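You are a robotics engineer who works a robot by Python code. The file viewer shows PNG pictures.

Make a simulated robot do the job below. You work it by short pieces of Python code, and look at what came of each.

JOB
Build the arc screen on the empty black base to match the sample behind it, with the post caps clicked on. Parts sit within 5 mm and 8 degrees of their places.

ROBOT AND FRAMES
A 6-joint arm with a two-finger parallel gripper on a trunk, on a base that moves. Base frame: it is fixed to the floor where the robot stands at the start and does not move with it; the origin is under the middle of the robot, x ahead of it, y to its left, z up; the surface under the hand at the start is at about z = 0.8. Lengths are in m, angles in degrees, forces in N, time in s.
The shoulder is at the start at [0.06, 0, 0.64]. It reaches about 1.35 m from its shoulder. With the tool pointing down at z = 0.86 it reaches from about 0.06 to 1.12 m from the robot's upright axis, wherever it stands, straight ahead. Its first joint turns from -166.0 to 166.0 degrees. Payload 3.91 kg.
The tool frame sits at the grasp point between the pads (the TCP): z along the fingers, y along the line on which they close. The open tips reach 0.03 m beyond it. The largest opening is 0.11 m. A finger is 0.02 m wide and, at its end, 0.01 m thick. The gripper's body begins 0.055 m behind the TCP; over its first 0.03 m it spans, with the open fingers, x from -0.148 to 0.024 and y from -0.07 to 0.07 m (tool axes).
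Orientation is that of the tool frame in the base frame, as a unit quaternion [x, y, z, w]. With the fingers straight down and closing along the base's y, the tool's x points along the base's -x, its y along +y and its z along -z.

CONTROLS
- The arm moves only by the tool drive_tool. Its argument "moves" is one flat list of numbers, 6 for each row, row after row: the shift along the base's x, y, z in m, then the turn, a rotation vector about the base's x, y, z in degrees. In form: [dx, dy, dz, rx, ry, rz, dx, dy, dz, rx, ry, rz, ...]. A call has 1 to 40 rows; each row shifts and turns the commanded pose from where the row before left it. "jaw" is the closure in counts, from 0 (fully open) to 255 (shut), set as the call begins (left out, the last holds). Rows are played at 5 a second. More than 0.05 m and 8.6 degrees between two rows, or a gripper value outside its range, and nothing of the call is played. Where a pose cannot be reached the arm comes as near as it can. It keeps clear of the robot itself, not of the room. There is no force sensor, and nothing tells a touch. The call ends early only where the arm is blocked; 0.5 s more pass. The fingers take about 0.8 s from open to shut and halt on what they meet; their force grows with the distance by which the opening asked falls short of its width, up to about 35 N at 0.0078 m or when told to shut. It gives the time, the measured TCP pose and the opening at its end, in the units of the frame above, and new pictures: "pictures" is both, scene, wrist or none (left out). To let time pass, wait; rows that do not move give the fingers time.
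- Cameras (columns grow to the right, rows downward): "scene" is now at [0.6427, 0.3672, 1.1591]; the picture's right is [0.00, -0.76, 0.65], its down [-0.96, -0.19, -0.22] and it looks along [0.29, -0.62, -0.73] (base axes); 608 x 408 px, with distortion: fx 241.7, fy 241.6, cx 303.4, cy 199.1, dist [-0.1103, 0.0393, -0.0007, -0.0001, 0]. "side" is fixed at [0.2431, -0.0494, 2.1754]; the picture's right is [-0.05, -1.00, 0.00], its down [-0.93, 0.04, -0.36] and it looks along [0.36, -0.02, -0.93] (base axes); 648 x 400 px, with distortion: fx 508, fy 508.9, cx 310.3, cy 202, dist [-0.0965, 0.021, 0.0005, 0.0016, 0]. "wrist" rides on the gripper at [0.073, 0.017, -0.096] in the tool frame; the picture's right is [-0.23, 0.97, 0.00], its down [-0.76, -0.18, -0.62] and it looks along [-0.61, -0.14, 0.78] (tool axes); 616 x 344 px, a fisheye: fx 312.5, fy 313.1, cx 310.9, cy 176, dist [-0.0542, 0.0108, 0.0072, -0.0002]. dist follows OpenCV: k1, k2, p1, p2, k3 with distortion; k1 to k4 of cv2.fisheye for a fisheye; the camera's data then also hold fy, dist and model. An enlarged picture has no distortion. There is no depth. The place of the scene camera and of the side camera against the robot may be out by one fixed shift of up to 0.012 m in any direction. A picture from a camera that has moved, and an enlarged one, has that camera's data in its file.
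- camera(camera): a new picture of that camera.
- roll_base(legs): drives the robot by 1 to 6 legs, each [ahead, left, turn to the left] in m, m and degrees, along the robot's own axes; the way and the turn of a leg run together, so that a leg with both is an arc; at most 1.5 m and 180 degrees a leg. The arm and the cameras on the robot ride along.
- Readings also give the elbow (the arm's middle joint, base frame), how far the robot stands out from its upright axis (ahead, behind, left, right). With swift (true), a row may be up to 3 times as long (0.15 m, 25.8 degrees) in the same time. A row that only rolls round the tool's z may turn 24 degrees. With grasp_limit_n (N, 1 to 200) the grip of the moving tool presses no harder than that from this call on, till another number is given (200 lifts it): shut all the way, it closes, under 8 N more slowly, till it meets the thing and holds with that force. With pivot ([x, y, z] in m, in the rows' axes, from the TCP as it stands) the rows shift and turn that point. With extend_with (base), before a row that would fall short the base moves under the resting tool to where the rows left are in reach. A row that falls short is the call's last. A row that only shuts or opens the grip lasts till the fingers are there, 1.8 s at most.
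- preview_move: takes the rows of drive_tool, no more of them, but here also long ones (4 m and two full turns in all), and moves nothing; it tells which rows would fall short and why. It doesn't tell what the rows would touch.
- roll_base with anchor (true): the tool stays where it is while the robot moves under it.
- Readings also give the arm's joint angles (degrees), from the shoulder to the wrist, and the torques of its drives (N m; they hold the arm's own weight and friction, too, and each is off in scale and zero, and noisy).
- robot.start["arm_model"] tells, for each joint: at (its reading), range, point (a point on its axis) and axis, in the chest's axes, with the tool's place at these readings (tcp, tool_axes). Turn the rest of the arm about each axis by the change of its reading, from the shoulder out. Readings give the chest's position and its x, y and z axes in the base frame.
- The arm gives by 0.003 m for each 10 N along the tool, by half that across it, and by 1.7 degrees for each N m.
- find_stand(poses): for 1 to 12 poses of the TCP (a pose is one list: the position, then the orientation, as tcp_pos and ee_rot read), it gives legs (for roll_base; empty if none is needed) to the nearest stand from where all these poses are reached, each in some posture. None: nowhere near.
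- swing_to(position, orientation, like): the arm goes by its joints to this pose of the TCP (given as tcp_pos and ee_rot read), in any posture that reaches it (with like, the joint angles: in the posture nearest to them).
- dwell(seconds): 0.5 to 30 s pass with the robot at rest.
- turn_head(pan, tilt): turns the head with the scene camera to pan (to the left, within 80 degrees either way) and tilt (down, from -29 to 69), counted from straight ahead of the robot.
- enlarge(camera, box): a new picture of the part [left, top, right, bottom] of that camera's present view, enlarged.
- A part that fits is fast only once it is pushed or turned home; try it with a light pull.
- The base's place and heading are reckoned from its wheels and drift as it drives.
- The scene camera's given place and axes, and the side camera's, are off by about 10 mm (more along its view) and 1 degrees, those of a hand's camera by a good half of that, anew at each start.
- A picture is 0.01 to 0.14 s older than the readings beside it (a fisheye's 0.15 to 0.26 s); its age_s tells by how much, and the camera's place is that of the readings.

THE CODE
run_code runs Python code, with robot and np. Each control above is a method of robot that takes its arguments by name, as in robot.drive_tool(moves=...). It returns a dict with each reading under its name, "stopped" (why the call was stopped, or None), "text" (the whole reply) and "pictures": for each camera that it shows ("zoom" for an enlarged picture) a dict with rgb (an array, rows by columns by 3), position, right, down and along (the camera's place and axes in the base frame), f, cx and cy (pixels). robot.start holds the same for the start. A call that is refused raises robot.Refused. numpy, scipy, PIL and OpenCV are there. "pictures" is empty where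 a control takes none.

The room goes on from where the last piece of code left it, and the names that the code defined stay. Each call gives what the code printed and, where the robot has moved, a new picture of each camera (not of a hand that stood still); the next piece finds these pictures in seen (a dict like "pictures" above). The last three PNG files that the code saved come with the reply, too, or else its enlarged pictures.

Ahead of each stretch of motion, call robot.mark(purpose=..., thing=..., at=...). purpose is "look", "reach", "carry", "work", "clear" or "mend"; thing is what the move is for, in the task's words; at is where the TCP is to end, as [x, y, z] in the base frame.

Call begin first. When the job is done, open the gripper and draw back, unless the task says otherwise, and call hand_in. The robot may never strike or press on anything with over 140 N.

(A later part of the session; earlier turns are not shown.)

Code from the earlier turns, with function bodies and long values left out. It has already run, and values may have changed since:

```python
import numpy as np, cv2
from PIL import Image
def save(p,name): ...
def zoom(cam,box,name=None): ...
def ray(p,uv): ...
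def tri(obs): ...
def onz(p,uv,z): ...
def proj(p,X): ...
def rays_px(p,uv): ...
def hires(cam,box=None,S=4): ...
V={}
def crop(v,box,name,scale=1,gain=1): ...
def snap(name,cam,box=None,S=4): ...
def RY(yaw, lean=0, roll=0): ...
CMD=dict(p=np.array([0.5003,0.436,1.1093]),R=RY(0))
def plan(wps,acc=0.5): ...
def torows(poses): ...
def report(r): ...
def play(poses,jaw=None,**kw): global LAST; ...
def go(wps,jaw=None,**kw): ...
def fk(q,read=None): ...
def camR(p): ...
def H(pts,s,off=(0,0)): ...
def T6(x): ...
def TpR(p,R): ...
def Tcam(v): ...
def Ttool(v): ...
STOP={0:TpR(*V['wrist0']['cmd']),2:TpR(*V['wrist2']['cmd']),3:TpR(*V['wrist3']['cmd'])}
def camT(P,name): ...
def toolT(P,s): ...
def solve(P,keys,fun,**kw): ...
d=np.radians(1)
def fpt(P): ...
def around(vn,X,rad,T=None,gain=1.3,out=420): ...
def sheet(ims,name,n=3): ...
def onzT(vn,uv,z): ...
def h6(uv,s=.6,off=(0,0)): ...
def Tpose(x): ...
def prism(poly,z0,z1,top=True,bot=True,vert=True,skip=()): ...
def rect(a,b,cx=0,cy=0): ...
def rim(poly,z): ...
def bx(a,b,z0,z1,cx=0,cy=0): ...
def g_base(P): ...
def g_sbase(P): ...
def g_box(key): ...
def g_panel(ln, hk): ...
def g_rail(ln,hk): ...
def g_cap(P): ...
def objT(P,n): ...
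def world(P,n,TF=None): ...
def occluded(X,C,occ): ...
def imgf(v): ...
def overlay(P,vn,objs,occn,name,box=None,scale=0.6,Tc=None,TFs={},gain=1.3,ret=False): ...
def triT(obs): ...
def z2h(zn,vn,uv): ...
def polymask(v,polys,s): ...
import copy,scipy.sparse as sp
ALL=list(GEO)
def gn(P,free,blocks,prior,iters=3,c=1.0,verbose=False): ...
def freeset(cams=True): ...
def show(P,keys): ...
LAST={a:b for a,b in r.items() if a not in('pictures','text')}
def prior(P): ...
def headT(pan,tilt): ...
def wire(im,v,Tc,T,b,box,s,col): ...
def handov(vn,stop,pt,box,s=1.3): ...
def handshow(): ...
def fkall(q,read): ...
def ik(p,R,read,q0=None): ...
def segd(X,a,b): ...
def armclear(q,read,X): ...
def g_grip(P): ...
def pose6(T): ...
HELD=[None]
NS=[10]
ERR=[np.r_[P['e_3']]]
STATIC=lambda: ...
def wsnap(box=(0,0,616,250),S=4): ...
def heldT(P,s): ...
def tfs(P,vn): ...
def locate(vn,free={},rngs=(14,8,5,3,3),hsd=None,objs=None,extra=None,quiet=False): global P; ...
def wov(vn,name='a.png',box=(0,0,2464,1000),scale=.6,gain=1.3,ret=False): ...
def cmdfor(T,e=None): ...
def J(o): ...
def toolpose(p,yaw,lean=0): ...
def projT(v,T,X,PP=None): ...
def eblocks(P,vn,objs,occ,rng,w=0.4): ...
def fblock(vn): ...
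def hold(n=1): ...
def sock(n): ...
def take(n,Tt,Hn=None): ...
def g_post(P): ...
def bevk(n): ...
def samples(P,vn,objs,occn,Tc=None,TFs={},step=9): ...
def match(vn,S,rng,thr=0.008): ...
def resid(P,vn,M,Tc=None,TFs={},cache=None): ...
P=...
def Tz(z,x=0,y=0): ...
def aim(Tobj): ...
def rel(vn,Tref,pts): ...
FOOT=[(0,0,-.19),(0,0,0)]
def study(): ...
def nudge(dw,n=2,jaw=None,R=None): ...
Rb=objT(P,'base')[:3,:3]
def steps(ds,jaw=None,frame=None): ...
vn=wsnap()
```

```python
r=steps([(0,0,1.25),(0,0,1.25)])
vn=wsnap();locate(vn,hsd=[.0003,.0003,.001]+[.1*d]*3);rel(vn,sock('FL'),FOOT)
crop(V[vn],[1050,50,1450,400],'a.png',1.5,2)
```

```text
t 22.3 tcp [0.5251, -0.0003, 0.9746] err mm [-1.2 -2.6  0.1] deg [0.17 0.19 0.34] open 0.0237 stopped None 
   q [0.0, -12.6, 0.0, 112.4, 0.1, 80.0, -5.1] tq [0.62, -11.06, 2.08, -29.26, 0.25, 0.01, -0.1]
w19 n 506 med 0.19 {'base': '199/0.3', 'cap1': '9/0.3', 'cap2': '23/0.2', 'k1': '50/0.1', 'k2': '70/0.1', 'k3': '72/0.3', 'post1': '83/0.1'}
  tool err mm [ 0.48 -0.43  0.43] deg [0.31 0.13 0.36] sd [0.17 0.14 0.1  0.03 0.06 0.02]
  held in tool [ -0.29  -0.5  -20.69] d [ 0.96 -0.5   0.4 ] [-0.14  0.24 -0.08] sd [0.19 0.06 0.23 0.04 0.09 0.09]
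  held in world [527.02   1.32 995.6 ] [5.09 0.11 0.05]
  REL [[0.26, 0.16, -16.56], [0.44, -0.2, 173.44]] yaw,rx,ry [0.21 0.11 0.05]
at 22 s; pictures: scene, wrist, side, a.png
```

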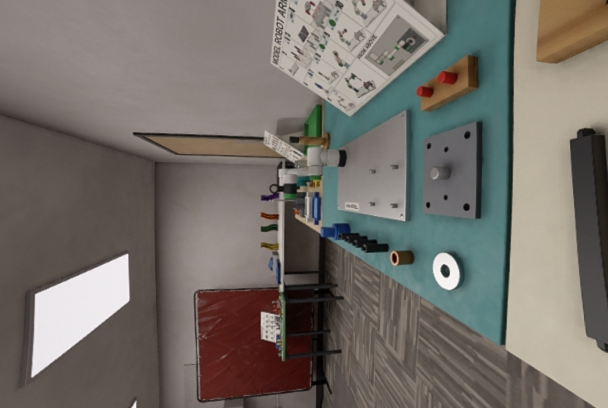

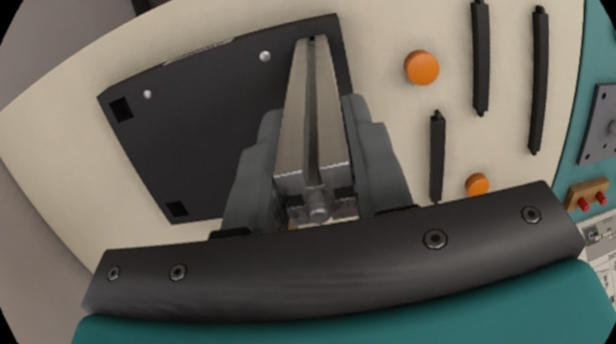

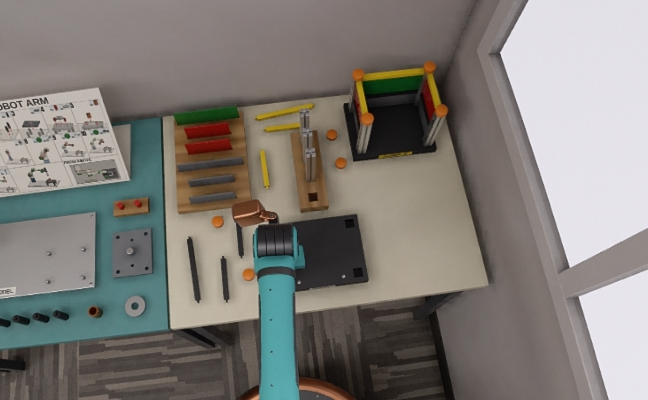

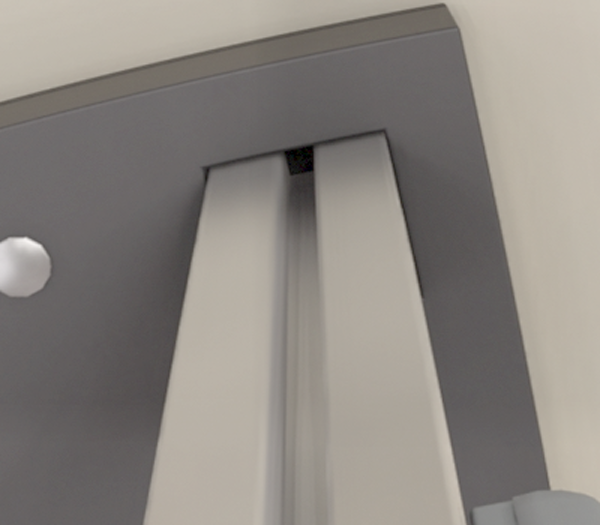

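```python
robot.mark(purpose='work',thing='first post',at=list(CMD['p']-[0,0,.012]))
r=steps([(-.3,0,-4),(0,0,-4),(0,0,-4.5)])
ERR[0][2]=.009
vn=wsnap();locate(vn,hsd=[.0003,.0003,.001]+[.1*d]*3);rel(vn,sock('FL'),FOOT)
crop(V[vn],[1050,50,1450,400],'a.png',1.5,2)
```

```text
t 23.2 tcp [0.5235, -0.0006, 0.9713] err mm [-2.5 -2.9  9.3] deg [0.18 0.07 0.22] open 0.0237 stopped None 
   q [0.1, -12.6, 0.0, 112.8, 0.1, 79.6, -5.1] tq [0.48, -0.14, 2.53, -13.8, -0.04, -0.24, -0.05]
w20 n 503 med 0.20 {'base': '197/0.3', 'cap1': '9/0.1', 'cap2': '23/0.3', 'k1': '50/0.1', 'k2': '74/0.1', 'k3': '72/0.3', 'post1': '78/0.1'}
  tool err mm [-0.06 -0.55  9.85] deg [ 0.32 -0.01  0.33] sd [0.16 0.14 0.1  0.03 0.06 0.02]
  held in tool [ -0.29  -0.5  -20.69] d [ 0.96 -0.5   0.4 ] [-0.13  0.25 -0.08] sd [0.19 0.06 0.23 0.04 0.09 0.09]
  held in world [526.13   1.18 992.52] [ 5.07  0.1  -0.08]
  REL [[-0.21, 0.08, -19.64], [-0.46, -0.27, 170.36]] yaw,rx,ry [ 0.18  0.1  -0.08]
at 23 s; pictures: scene, wrist, side, a.png
```

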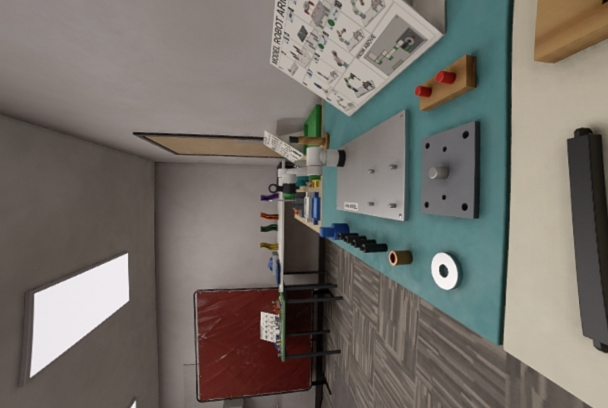

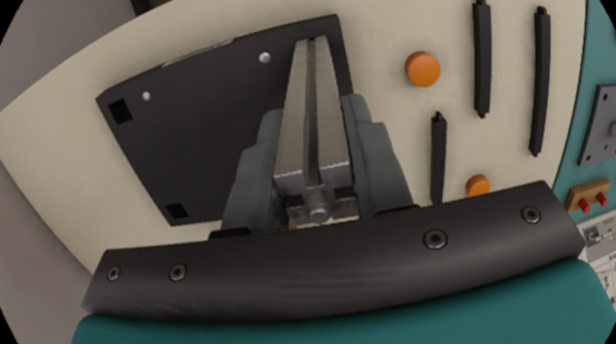

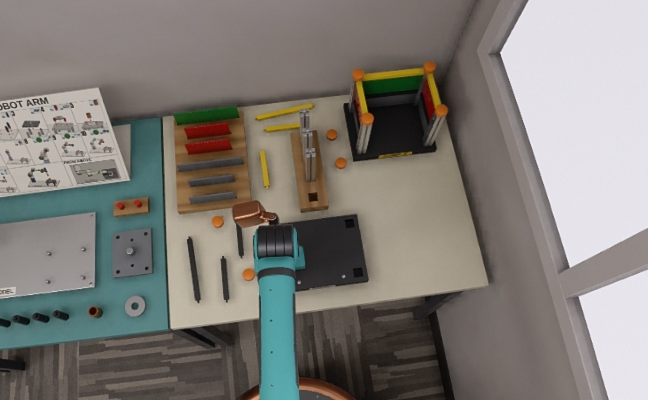

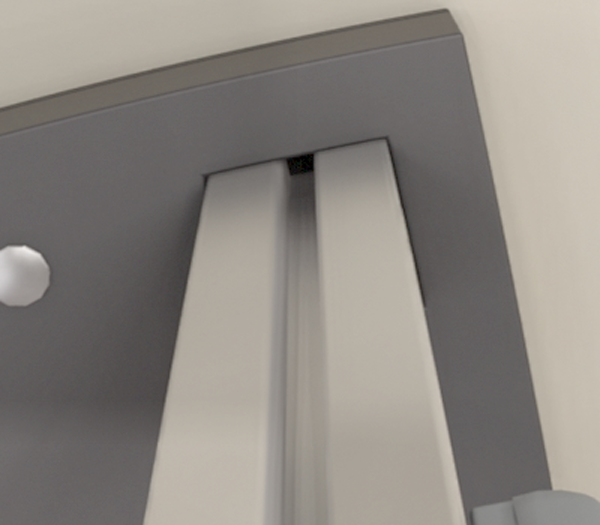

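```python
def drop(n=None):
    s=NS[0];P['o_'+HELD[0]]=pose6(heldT(P,s));HELD[0]=None
EH=[]  # (cmd pos, error) in free air
for s in (2,3,11,12,14,16): EH.append((STOP[s][:3,3].copy(),P['e_%d'%s].copy()))
def eguess(p):
    w=np.array([1/(np.linalg.norm((np.array(p)-q)*[1,1,.7])+.03)**3 for q,_ in EH]);return (np.array([e for _,e in EH])*w[:,None]).sum(0)/w.sum()
def keep(): EH.append((CMD['p'].copy(),ERR[0].copy()))
def cg(T): return cmdfor(T,eguess(T[:3,3]))
def look(**kw):
    vn=wsnap();locate(vn,**kw);return vn
robot.mark(purpose='clear',thing='first post',at=list(CMD['p']+[0,0,.085]))
r=steps([(0.3,0,4.5),(0,0,4)])
r=play(hold(),jaw=J(.05))
HELD[0]=None;P['o_post1']=pose6(sock('FL')@Tz(.1704))
def reach_post(n):
    o=P['o_'+n];G=toolpose([o[0],o[1],o[2]-.02],4.8);c=cg(G)
    robot.mark(purpose='reach',thing='post',at=list(G[:3,3]))
    r=go([dict(p=np.r_[CMD['p'][:2],1.065],b=.025,v=.2),dict(p=np.r_[c['p'][:2],1.065],R=c['R'],b=.025),dict(c,v=.12)])
    ERR[0]=eguess(c['p']);vn=look(free={'o_'+n:[0,1,3]});keep()
    print('post in tool',(np.linalg.inv(toolT(P,NS[0]))@objT(P,n))[:3,3]*1000);wov(vn)
reach_post('post2')
```

```text
t 23.9 tcp [0.5268, 0.0002, 0.9702] err mm [ 0.5 -2.1 -0.3] deg [0.27 0.65 0.22] open 0.0237 stopped None 
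   q [0.1, -12.4, 0.0, 112.6, 0.1, 80.0, -5.2] tq [0.71, -9.48, 2.2, -26.8, 0.29, -0.43, -0.16]
t 24.5 tcp [0.5249, -0.0011, 0.9716] err mm [-1.4 -3.4  1.1] deg [-0.16 -0.17  0.22] open 0.0496 stopped None 
   q [-0.1, -12.7, 0.0, 112.9, -0.3, 79.3, -4.9] tq [0.25, -10.32, 2.4, -26.58, 0.08, -0.21, 0.01]
t 27.8 tcp [0.8192, -0.0858, 0.9752] err mm [-1.7 -1.8  1.7] deg [-0.04  0.05  0.16] open 0.0496 stopped None 
   q [6.4, 16.2, 0.0, 79.9, 0.0, 83.6, -11.4] tq [0.35, -39.25, 2.13, -27.82, 0.23, -0.17, -0.07]
w21 n 675 med 0.25 {'sbase': '83/0.2', 'prack': '38/0.2', 'nrack': '50/0.3', 'post2': '94/0.5', 'cap3': '17/0.2', 'cap4': '10/0.3', 'g1': '36/0.2', 'g2': '63/0.3', 'g3': '65/0.1', 'r1': '90/0.5', 'r2': '36/0.3', 'gr': '15/0.6', 'y1': '75/0.1', 'y2': '3/1.3'}
  tool err mm [0.21 0.24 3.7 ] deg [ 0.1  -0.07  0.22] sd [0.16 0.11 0.12 0.03 0.06 0.02]
o_post2 [822.55 -83.55 993.2 ] [ 5.32  0.03 -0.07]
post in tool [ -1.484    0.1584 -15.945 ]
at 28 s; pictures: scene, wrist, side, a.png
```

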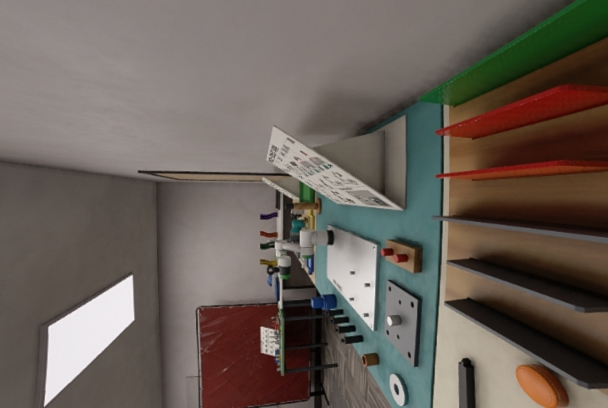

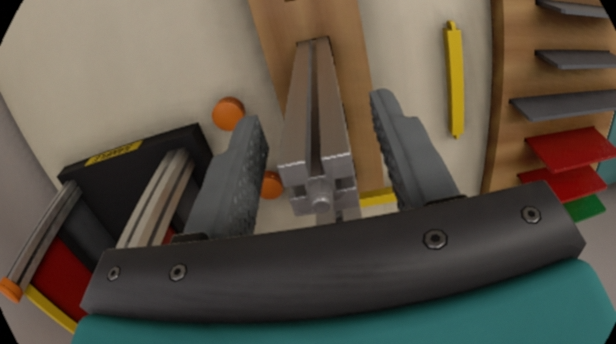

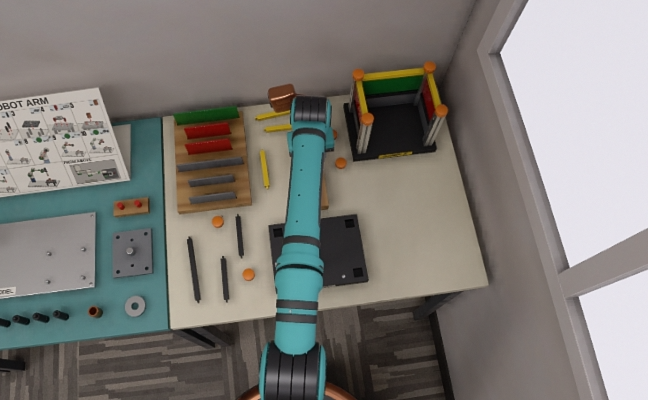

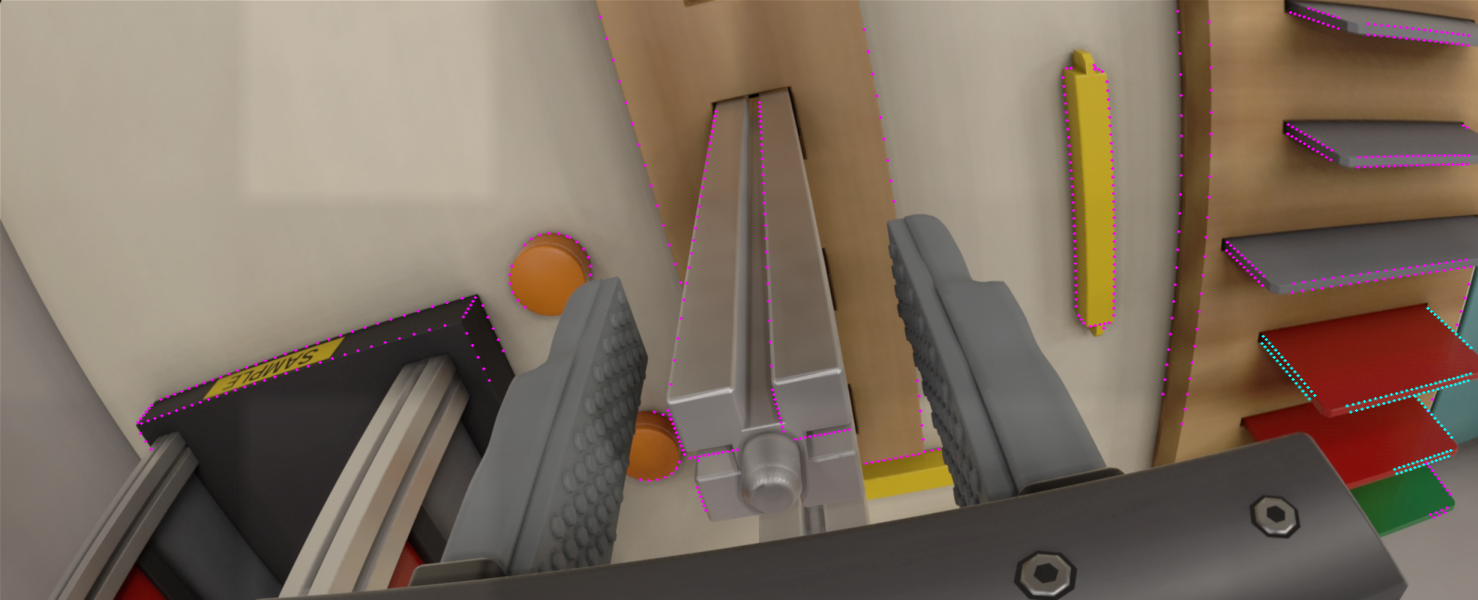

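```python
EH.pop()
def go(wps,jaw=None,settle=2,**kw):
    ps=plan(wps);return play(ps+[ps[-1]]*settle,jaw,**kw)
def steps(ds,jaw=None,frame=None,settle=1):
    p=CMD['p'].copy();out=[]
    for s_ in ds: p=p+(Rb if frame is None else frame)@np.array(s_,float)/1000;out.append((p.copy(),CMD['R']))
    return play(out+[out[-1]]*settle,jaw)
HP=P['H0']@T6(P['h'])
def carry_post(n,sk,via=None):
    r=play(hold(),jaw=255)
    Hn=HP.copy();Hn[2,3]=-.0205;take(n,None,Hn)
    S_=sock(sk);c=cg(S_@Tz(.19+.006)@np.linalg.inv(Hn))
    robot.mark(purpose='carry',thing='post',at=list(S_[:3,3]+[0,0,.15]))
    up=CMD['p']+[0,0,.06]
    w=[dict(p=CMD['p']+[0,0,.033],v=.08),dict(p=up,b=.02,v=.15)]
    if via is not None: w.append(dict(p=np.r_[via,up[2]],b=.05))
    r=go(w+[dict(p=np.r_[c['p'][:2],up[2]-.005],R=c['R'],b=.025),dict(c,v=.06)])
    ERR[0]=eguess(c['p']);vn=look(hsd=[.002,.0005,.002,.2*d,1*d,.3*d]);keep();rel(vn,S_,FOOT)
    Image.fromarray(np.hstack([wov(vn,box=(900,0,1700,1000),scale=.8,ret=True),wov(vn,box=(1080,30,1400,350),scale=2.5,gain=2,ret=True)])).save('a.png')
carry_post('post2','FR')
```

```text
t 28.3 tcp [0.8191, -0.0861, 0.9751] err mm [-1.8 -2.1  1.6] deg [0.07 0.17 0.16] open 0.0238 stopped None 
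   q [6.5, 16.3, 0.0, 79.9, 0.1, 83.7, -11.5] tq [1.29, -38.7, 2.18, -27.05, 0.08, -0.15, -0.09]
t 31.4 tcp [0.5418, -0.2003, 0.995] err mm [-1.4 -3.2 -1.7] deg [0.14 0.1  0.24] open 0.0238 stopped None 
   q [22.7, -7.4, 0.0, 105.4, 0.2, 81.6, -27.8] tq [0.75, -16.46, 1.97, -28.05, 0.21, -0.09, -0.08]
w22 n 562 med 0.24 {'base': '145/0.4', 'prack': '8/0.8', 'nrack': '49/0.2', 'post1': '89/0.4', 'cap1': '24/0.3', 'g1': '26/0.2', 'g2': '6/0.0', 'k1': '68/0.1', 'k2': '37/0.3', 'k3': '8/0.1', 'post2': '102/0.2'}
  tool err mm [ 0.63 -1.62  0.71] deg [0.09 0.33 0.31] sd [0.1  0.16 0.28 0.04 0.03 0.02]
  held in tool [ -0.15  -0.45 -20.37] d [-0.14  0.05 -0.13] [ 0.07 -0.17  0.06] sd [0.31 0.11 0.38 0.04 0.09 0.22]
  held in world [ 543.98 -199.19 1017.79] [5.1  0.01 0.08]
  REL [[-0.03, -1.41, 5.63], [0.25, -1.43, 195.63]] yaw,rx,ry [0.21 0.01 0.08]
at 31 s; pictures: scene, wrist, side, a.png
```

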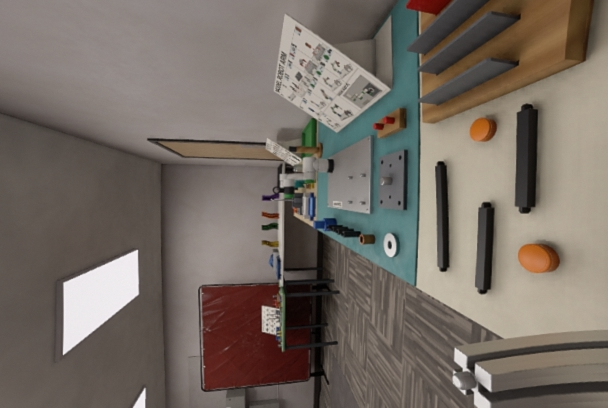

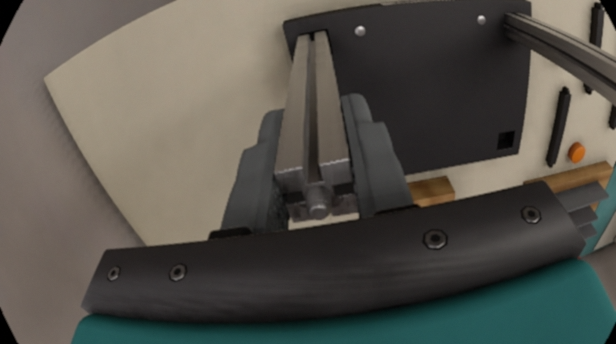

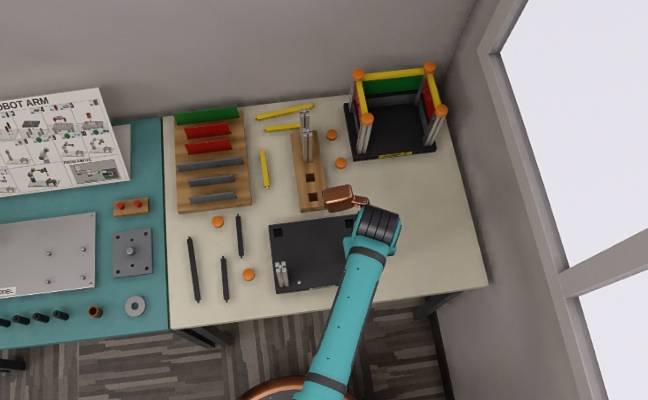

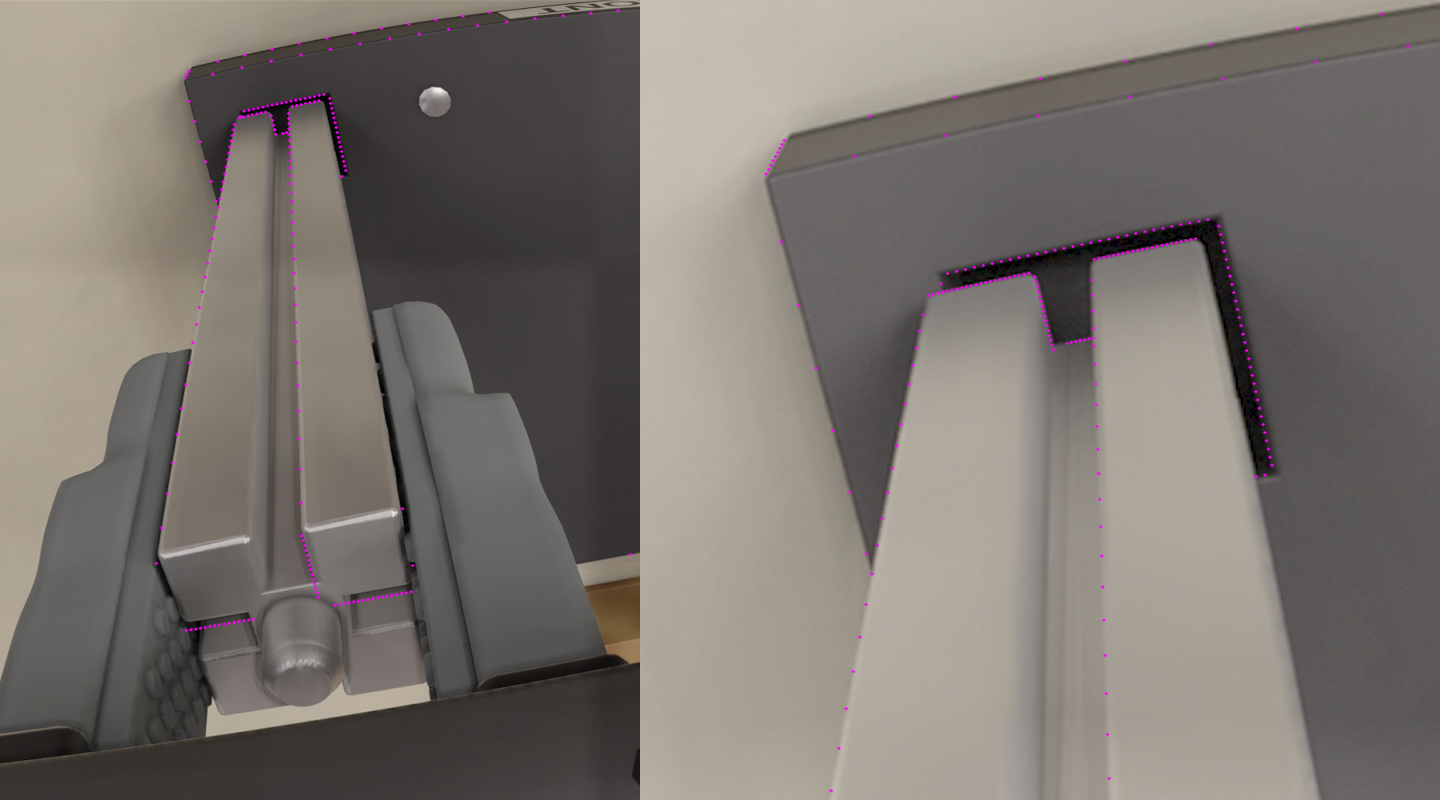

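```python
def hscore(vn,rng=2):
    held=V[vn]['held'];S=samples(P,vn,[held],ALL+['grip'],TFs=tfs(P,vn))
    if held not in S: return 0
    s=S[held];F=imgf(V[vn]);u,nn=s['u'],s['n']
    f=lambda g:cv2.remap(F,g[:,None,0].astype(np.float32),g[:,None,1].astype(np.float32),cv2.INTER_LINEAR)[:,0]
    G=np.linalg.norm(f(u+1.5*nn)-f(u-1.5*nn),axis=1)
    return np.minimum(G,.15).mean()
def multi(vn,starts,**kw):
    global P
    best=None;P1=copy.deepcopy(P)
    for s_ in starts:
        P=copy.deepcopy(P1);Hn=P['H0']@T6(P['h']);Hn[:3,3]+=np.array(s_)/1000;P['H0']=Hn;P['h']=np.zeros(6)
        locate(vn,quiet=True,**kw);sc=hscore(vn);Th=P['H0']@T6(P['h']);print('   start',s_,'score %.4f'%sc,(Th[:3,3]*1000).round(2))
        if best is None or sc>best[0]: best=(sc,copy.deepcopy(P))
    P=best[1];locate(vn,**dict(kw,rngs=(3,3)))
vn='w22'
multi(vn,[(0,0,0),(0,0,1.5),(1,0,1),(0,0,3),(1.5,0,0)],hsd=[.002,.0005,.002,.2*d,1*d,.3*d],rngs=(8,5,3,3));rel(vn,sock('FR'),FOOT)
def postov(vn): Image.fromarray(np.hstack([wov(vn,box=(900,0,1700,1000),scale=.8,ret=True),wov(vn,box=(1080,30,1400,350),scale=2.5,gain=2,ret=True)])).save('a.png')
postov(vn)
```

```text
start (0, 0, 0) score 0.1149 [ -0.14  -0.45 -20.38]
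   start (0, 0, 1.5) score 0.1328 [ -0.24  -0.51 -19.04]
   start (1, 0, 1) score 0.1298 [ -0.48  -0.54 -18.73]
   start (0, 0, 3) score 0.1112 [ -0.36  -0.58 -18.51]
   start (1.5, 0, 0) score 0.1195 [  0.77  -0.34 -20.22]
w22 n 559 med 0.21 {'base': '144/0.3', 'prack': '8/0.8', 'nrack': '49/0.2', 'post1': '89/0.4', 'cap1': '24/0.3', 'g1': '26/0.2', 'g2': '6/0.0', 'k1': '68/0.1', 'k2': '37/0.3', 'k3': '8/0.1', 'post2': '100/0.1'}
  tool err mm [ 0.64 -1.62  0.72] deg [0.09 0.33 0.31] sd [0.1  0.16 0.28 0.04 0.03 0.02]
  held in tool [ -0.24  -0.51 -19.03] d [ 0.09 -0.06  0.16] [ 0.   -0.05 -0.01] sd [0.29 0.09 0.36 0.04 0.08 0.21]
  held in world [ 544.09 -199.25 1016.46] [5.09 0.01 0.04]
  REL [[0.23, -1.46, 4.3], [0.35, -1.5, 194.3]] yaw,rx,ry [0.2  0.01 0.04]
at 31 s; pictures: a.png
```

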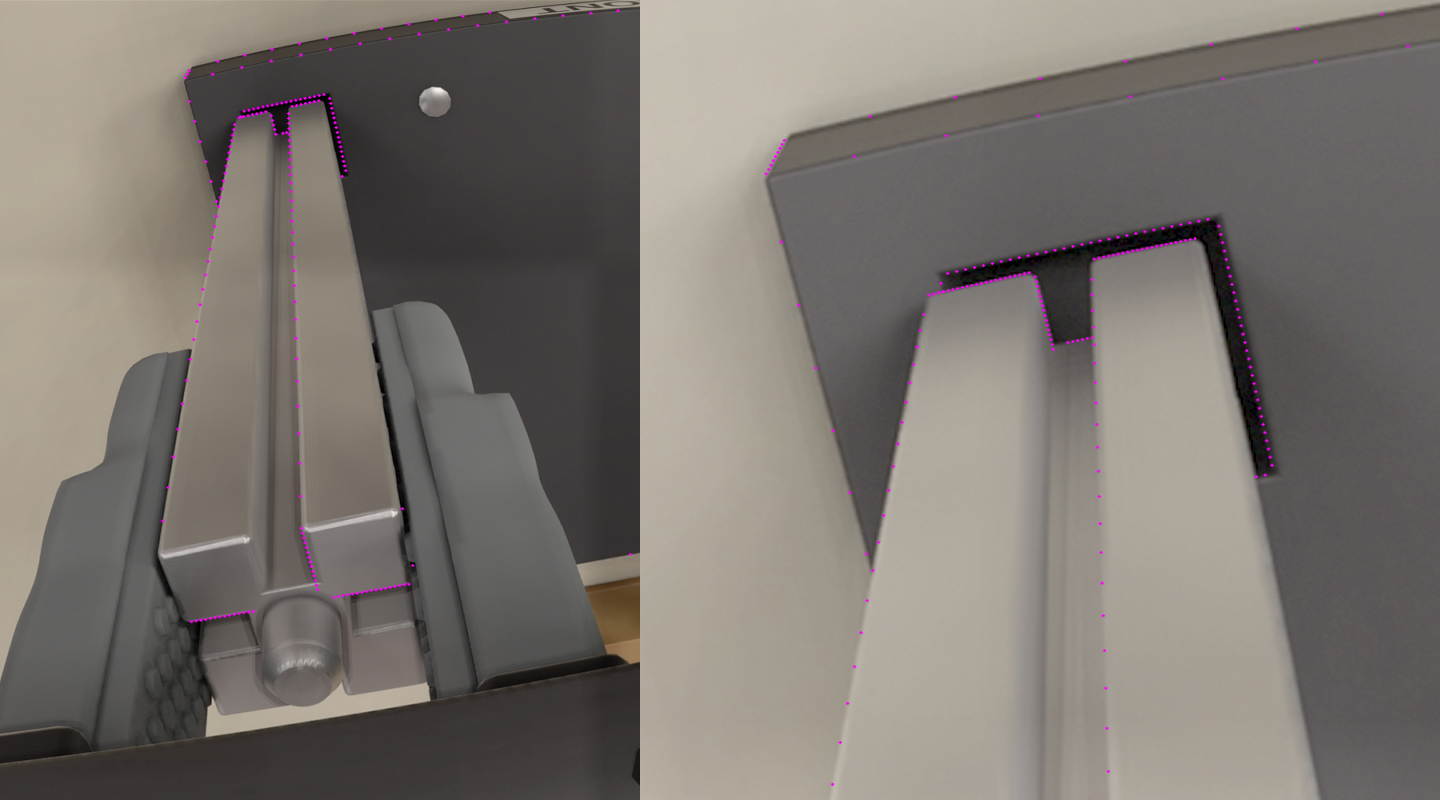

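```python
def footfix(sk,z,n=3,gain=1.):
    T=np.linalg.inv(sock(sk))@heldT(P,NS[0]);f=(T@[0,0,-.19,1])[:3]*1000
    return np.array([-f[0]*gain,-f[1]*gain,z-f[2]])
def post_look(sk):
    vn=look(hsd=[.0002,.0002,.0003]+[.05*d]*3);T=rel(vn,sock(sk),FOOT);postov(vn);return (T@[0,0,-.19,1])[:3]*1000
v=footfix('FR',.6);r=steps([v*[.6,.6,.4],v*[.4,.4,.4],v*[0,0,.2]],settle=2)
post_look('FR')
```

```text
t 32.4 tcp [0.5423, -0.1993, 0.993] err mm [-0.5 -3.6 -0. ] deg [0.03 0.09 0.24] open 0.0238 stopped None 
   q [22.5, -7.5, 0.0, 105.8, 0.2, 81.3, -27.6] tq [-0.37, -16.55, 2.15, -27.98, 0.3, -0.07, -0.09]
w23 n 558 med 0.22 {'base': '145/0.4', 'prack': '7/0.9', 'nrack': '49/0.2', 'post1': '88/0.3', 'cap1': '24/0.3', 'g1': '26/0.2', 'g2': '6/0.1', 'k1': '67/0.1', 'k2': '37/0.3', 'k3': '9/0.1', 'post2': '100/0.1'}
  tool err mm [ 0.66 -1.25  1.47] deg [ 0.18 -0.04  0.32] sd [0.1  0.16 0.27 0.04 0.03 0.02]
  held in tool [ -0.24  -0.52 -19.03] d [ 0.09 -0.07  0.15] [-0.   -0.05 -0.01] sd [0.12 0.05 0.15 0.03 0.04 0.05]
  held in world [ 543.63 -197.46 1013.51] [ 5.1   0.06 -0.34]
  REL [[1.18, 0.52, 1.36], [0.05, 0.32, 191.35]] yaw,rx,ry [ 0.21  0.06 -0.34]
at 32 s; pictures: scene, wrist, side, a.png
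```

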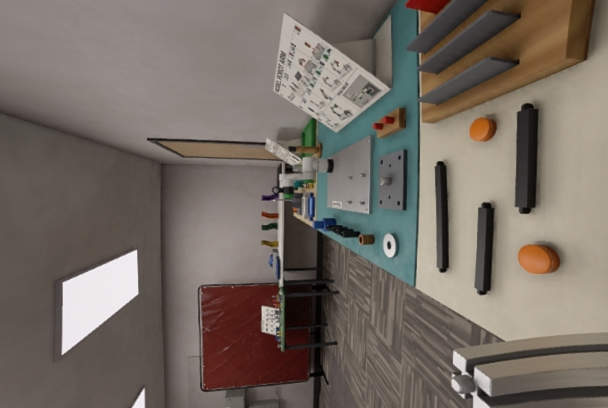

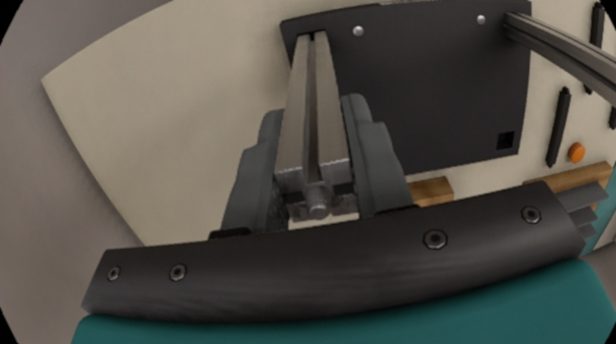

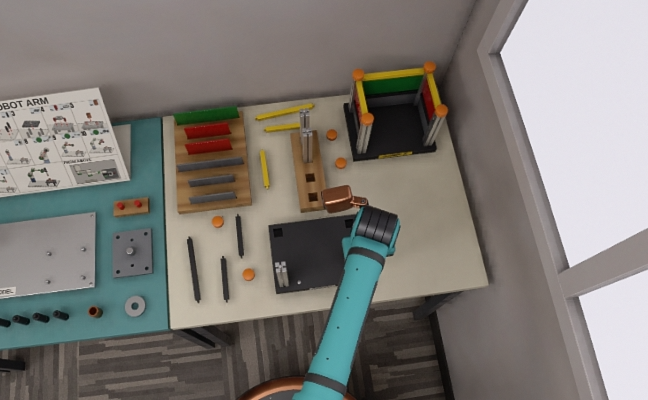

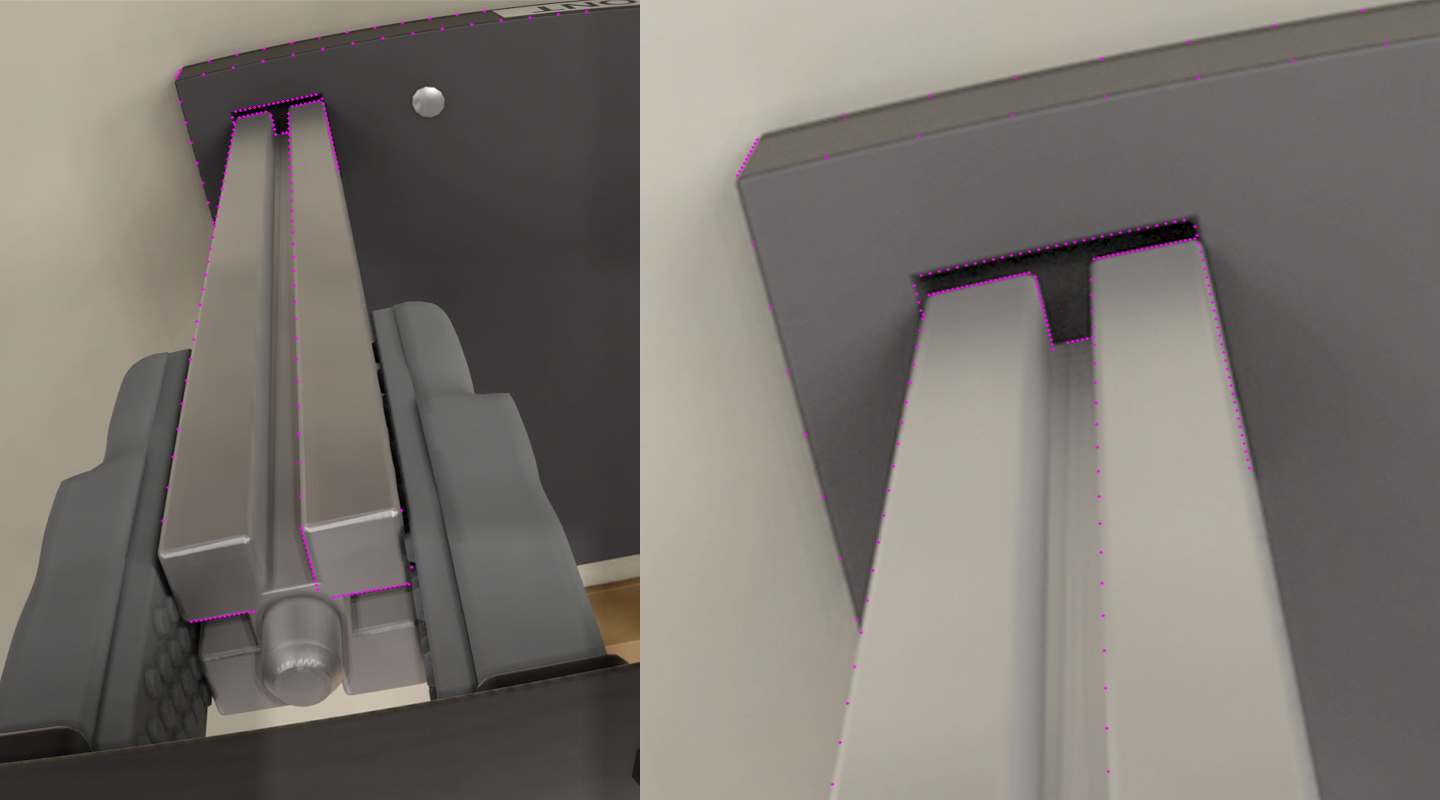

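```python
r=robot.dwell(seconds=0.5);report(r)
post_look('FR')
```

```text
t 32.9 tcp [0.5423, -0.1993, 0.993] err mm [-0.5 -3.6 -0. ] deg [0.03 0.09 0.24] open 0.0238 stopped None 
   q [22.5, -7.5, 0.0, 105.8, 0.2, 81.3, -27.6] tq [0.55, -16.36, 2.21, -28.12, 0.18, -0.02, 0.0]
w24 n 549 med 0.22 {'base': '135/0.4', 'prack': '7/0.8', 'nrack': '49/0.2', 'post1': '89/0.3', 'cap1': '24/0.3', 'g1': '26/0.2', 'g2': '6/0.1', 'k1': '67/0.1', 'k2': '37/0.3', 'k3': '9/0.2', 'post2': '100/0.1'}
  tool err mm [ 0.66 -0.89  1.03] deg [ 0.16 -0.04  0.31] sd [0.1  0.17 0.27 0.04 0.03 0.02]
  held in tool [ -0.24  -0.52 -19.03] d [ 0.09 -0.07  0.16] [-0.   -0.05 -0.01] sd [0.12 0.05 0.15 0.03 0.04 0.05]
  held in world [ 543.64 -197.1  1013.07] [ 5.09  0.05 -0.34]
  REL [[1.2, 0.84, 0.91], [0.09, 0.68, 190.91]] yaw,rx,ry [ 0.2   0.05 -0.34]
at 33 s; pictures: scene, wrist, side, a.png
```

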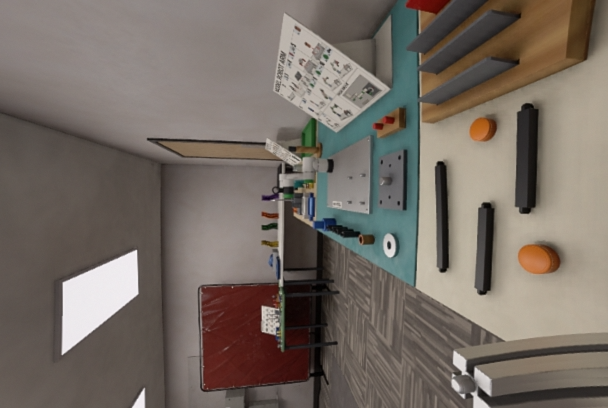

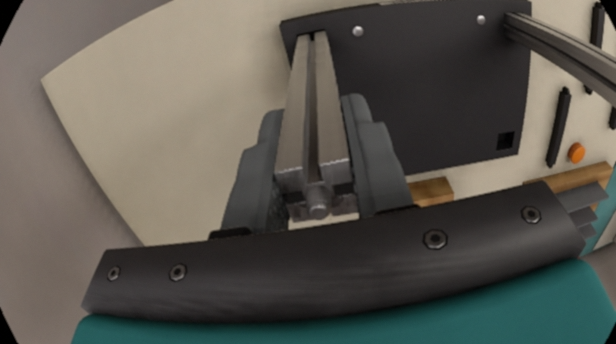

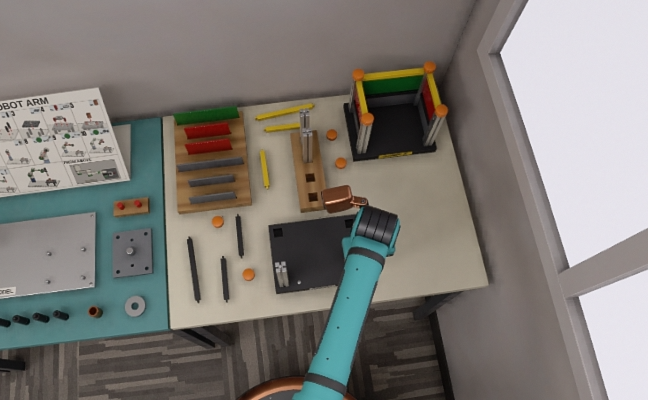

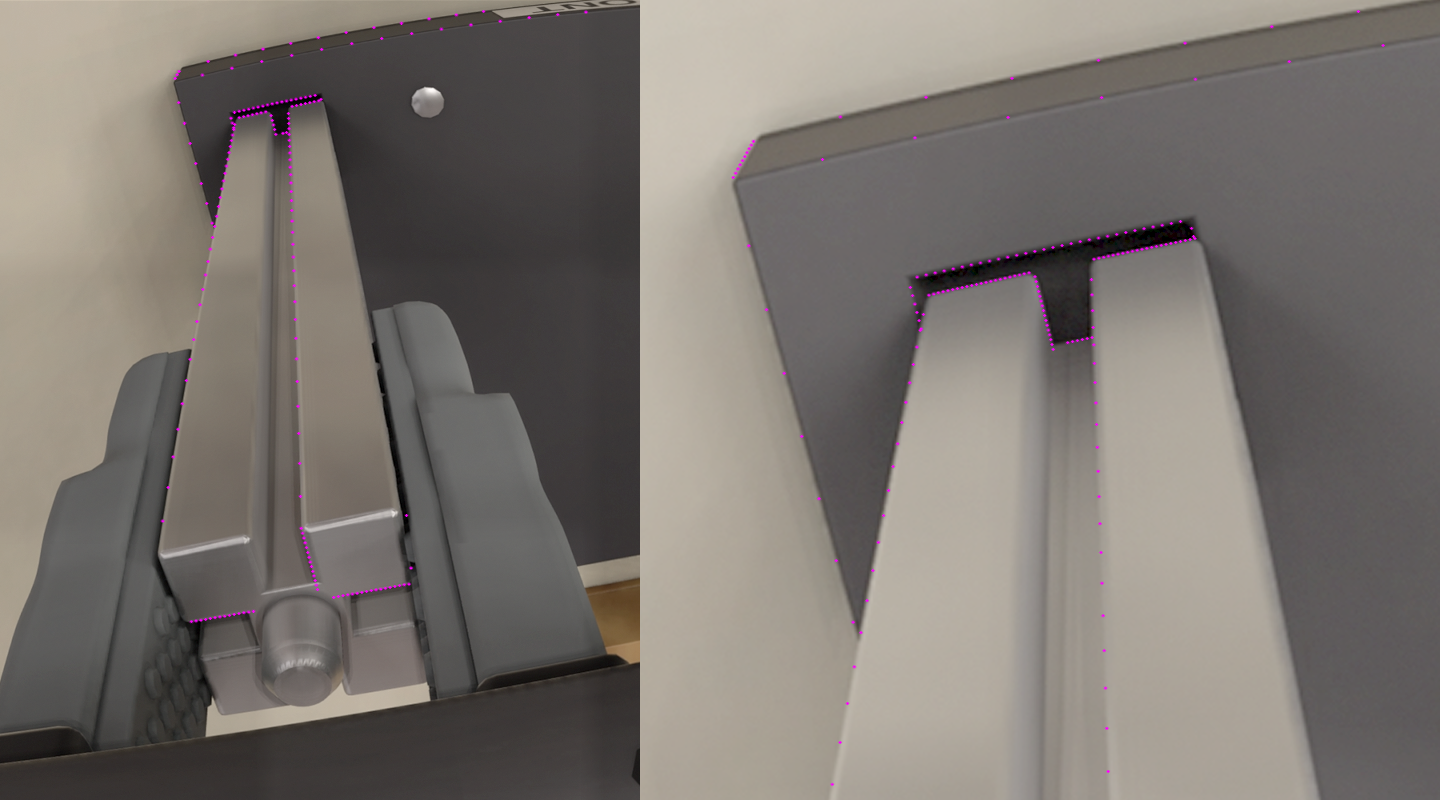

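```python
EH.pop();keep()
v=footfix('FR',.3);r=steps([v*.5,v*.5],settle=4)
post_look('FR')
```

```text
t 34.2 tcp [0.5404, -0.1987, 0.9921] err mm [-1.3 -2.1 -0.3] deg [0.03 0.09 0.24] open 0.0238 stopped None 
   q [22.7, -7.5, 0.0, 105.9, 0.2, 81.2, -27.7] tq [1.03, -15.93, 2.0, -28.67, 0.32, -0.16, -0.05]
w25 n 559 med 0.22 {'base': '147/0.4', 'prack': '7/0.6', 'nrack': '49/0.2', 'post1': '88/0.3', 'cap1': '24/0.3', 'g1': '26/0.2', 'g2': '6/0.1', 'k1': '67/0.1', 'k2': '37/0.4', 'k3': '8/0.1', 'post2': '100/0.1'}
  tool err mm [ 0.81 -0.68  0.87] deg [ 0.17 -0.04  0.31] sd [0.1  0.15 0.27 0.04 0.03 0.02]
  held in tool [ -0.24  -0.52 -19.03] d [ 0.09 -0.07  0.15] [-0.   -0.05 -0.01] sd [0.12 0.05 0.15 0.03 0.04 0.05]
  held in world [ 542.66 -197.83 1012.3 ] [ 5.09  0.05 -0.34]
  REL [[0.19, 0.2, 0.14], [-0.95, 0.04, 190.14]] yaw,rx,ry [ 0.2   0.05 -0.34]
at 34 s; pictures: scene, wrist, side, a.png
```

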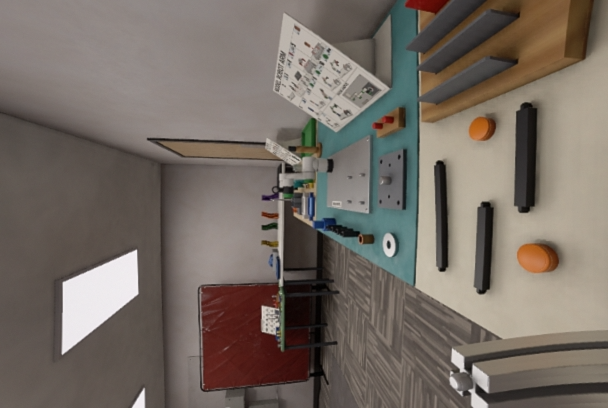

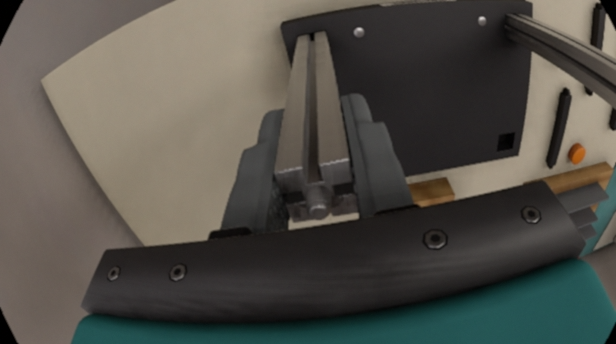

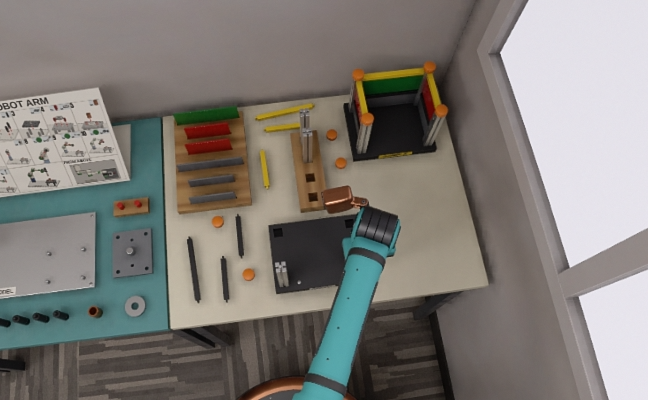

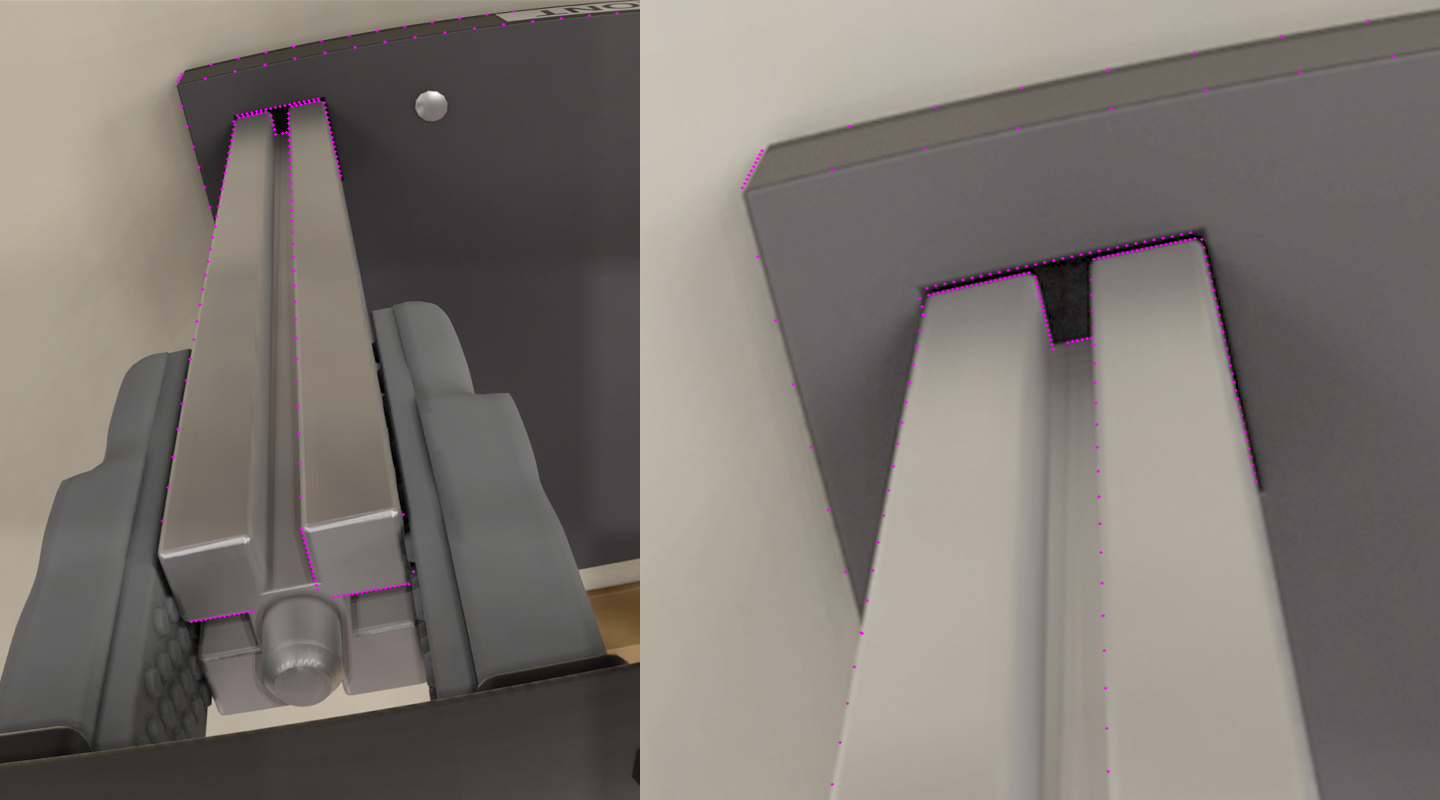

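```python
def go(wps,jaw=None,settle=4,**kw):
    ps=plan(wps);return play(ps+[ps[-1]]*settle,jaw,**kw)
def seat_post(sk):
    T=np.linalg.inv(sock(sk))@heldT(P,NS[0]);f=(T@[0,0,-.19,1])[:3]*1000;top=T[:3,3]*1000
    tq0=np.array(LAST['joint torques'])
    robot.mark(purpose='work',thing='post',at=list(CMD['p']-[0,0,.021]))
    r=steps([(-f[0],-f[1],-f[2]*.5),(0,0,-f[2]*.5-.5),(0,0,-1.3),(0,0,-2.2)],settle=0)
    dq=np.array(r['joint torques'])-tq0
    if dq[3]>2.2: print('LOADED',dq);return False
    dx,dy=-(top[0]-f[0])*.8,-(top[1]-f[1])*.8
    r=steps([(dx/2,dy/2,-4),(dx/2,dy/2,-5),(0,0,-4.5),(0,0,-3.8)],settle=2)
    vn=look(hsd=[.0002,.0002,.0005]+[.05*d]*3);T=rel(vn,sock(sk),FOOT);postov(vn)
    return abs(T[2,3]-.1704)<.001
print(seat_post('FR'))
```

```text
t 35.4 tcp [0.5395, -0.2003, 0.9898] err mm [-2.  -3.5  1.5] deg [0.14 0.1  0.24] open 0.0238 stopped None 
   q [22.7, -7.5, 0.0, 106.2, 0.2, 80.9, -27.8] tq [0.2, -16.19, 2.5, -28.34, 0.13, -0.2, 0.04]
t 36.7 tcp [0.5419, -0.1991, 0.9719] err mm [-0.5 -2.5  0.9] deg [-0.1   0.43  0.12] open 0.0238 stopped None 
   q [22.4, -7.1, 0.0, 107.6, -0.1, 79.5, -27.4] tq [-0.93, -12.84, 1.96, -25.71, 0.53, -0.56, -0.05]
w26 n 497 med 0.22 {'base': '171/0.4', 'nrack': '36/0.2', 'post1': '73/0.3', 'cap1': '24/0.3', 'g1': '26/0.1', 'g2': '5/0.1', 'k1': '60/0.1', 'k2': '21/0.1', 'post2': '81/0.1'}
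  tool err mm [ 1.24 -0.26  2.63] deg [0.02 0.31 0.28] sd [0.11 0.15 0.28 0.04 0.04 0.02]
  held in tool [ -0.24  -0.52 -19.04] d [ 0.09 -0.07  0.17] [-0.02 -0.05 -0.01] sd [0.14 0.05 0.18 0.03 0.05 0.05]
  held in world [ 543.93 -197.37  992.63] [ 5.06 -0.08  0.03]
  REL [[0.26, 0.11, -19.53], [0.35, 0.38, 170.47]] yaw,rx,ry [ 0.17 -0.08  0.03]
True
at 37 s; pictures: scene, wrist, side, a.png
```

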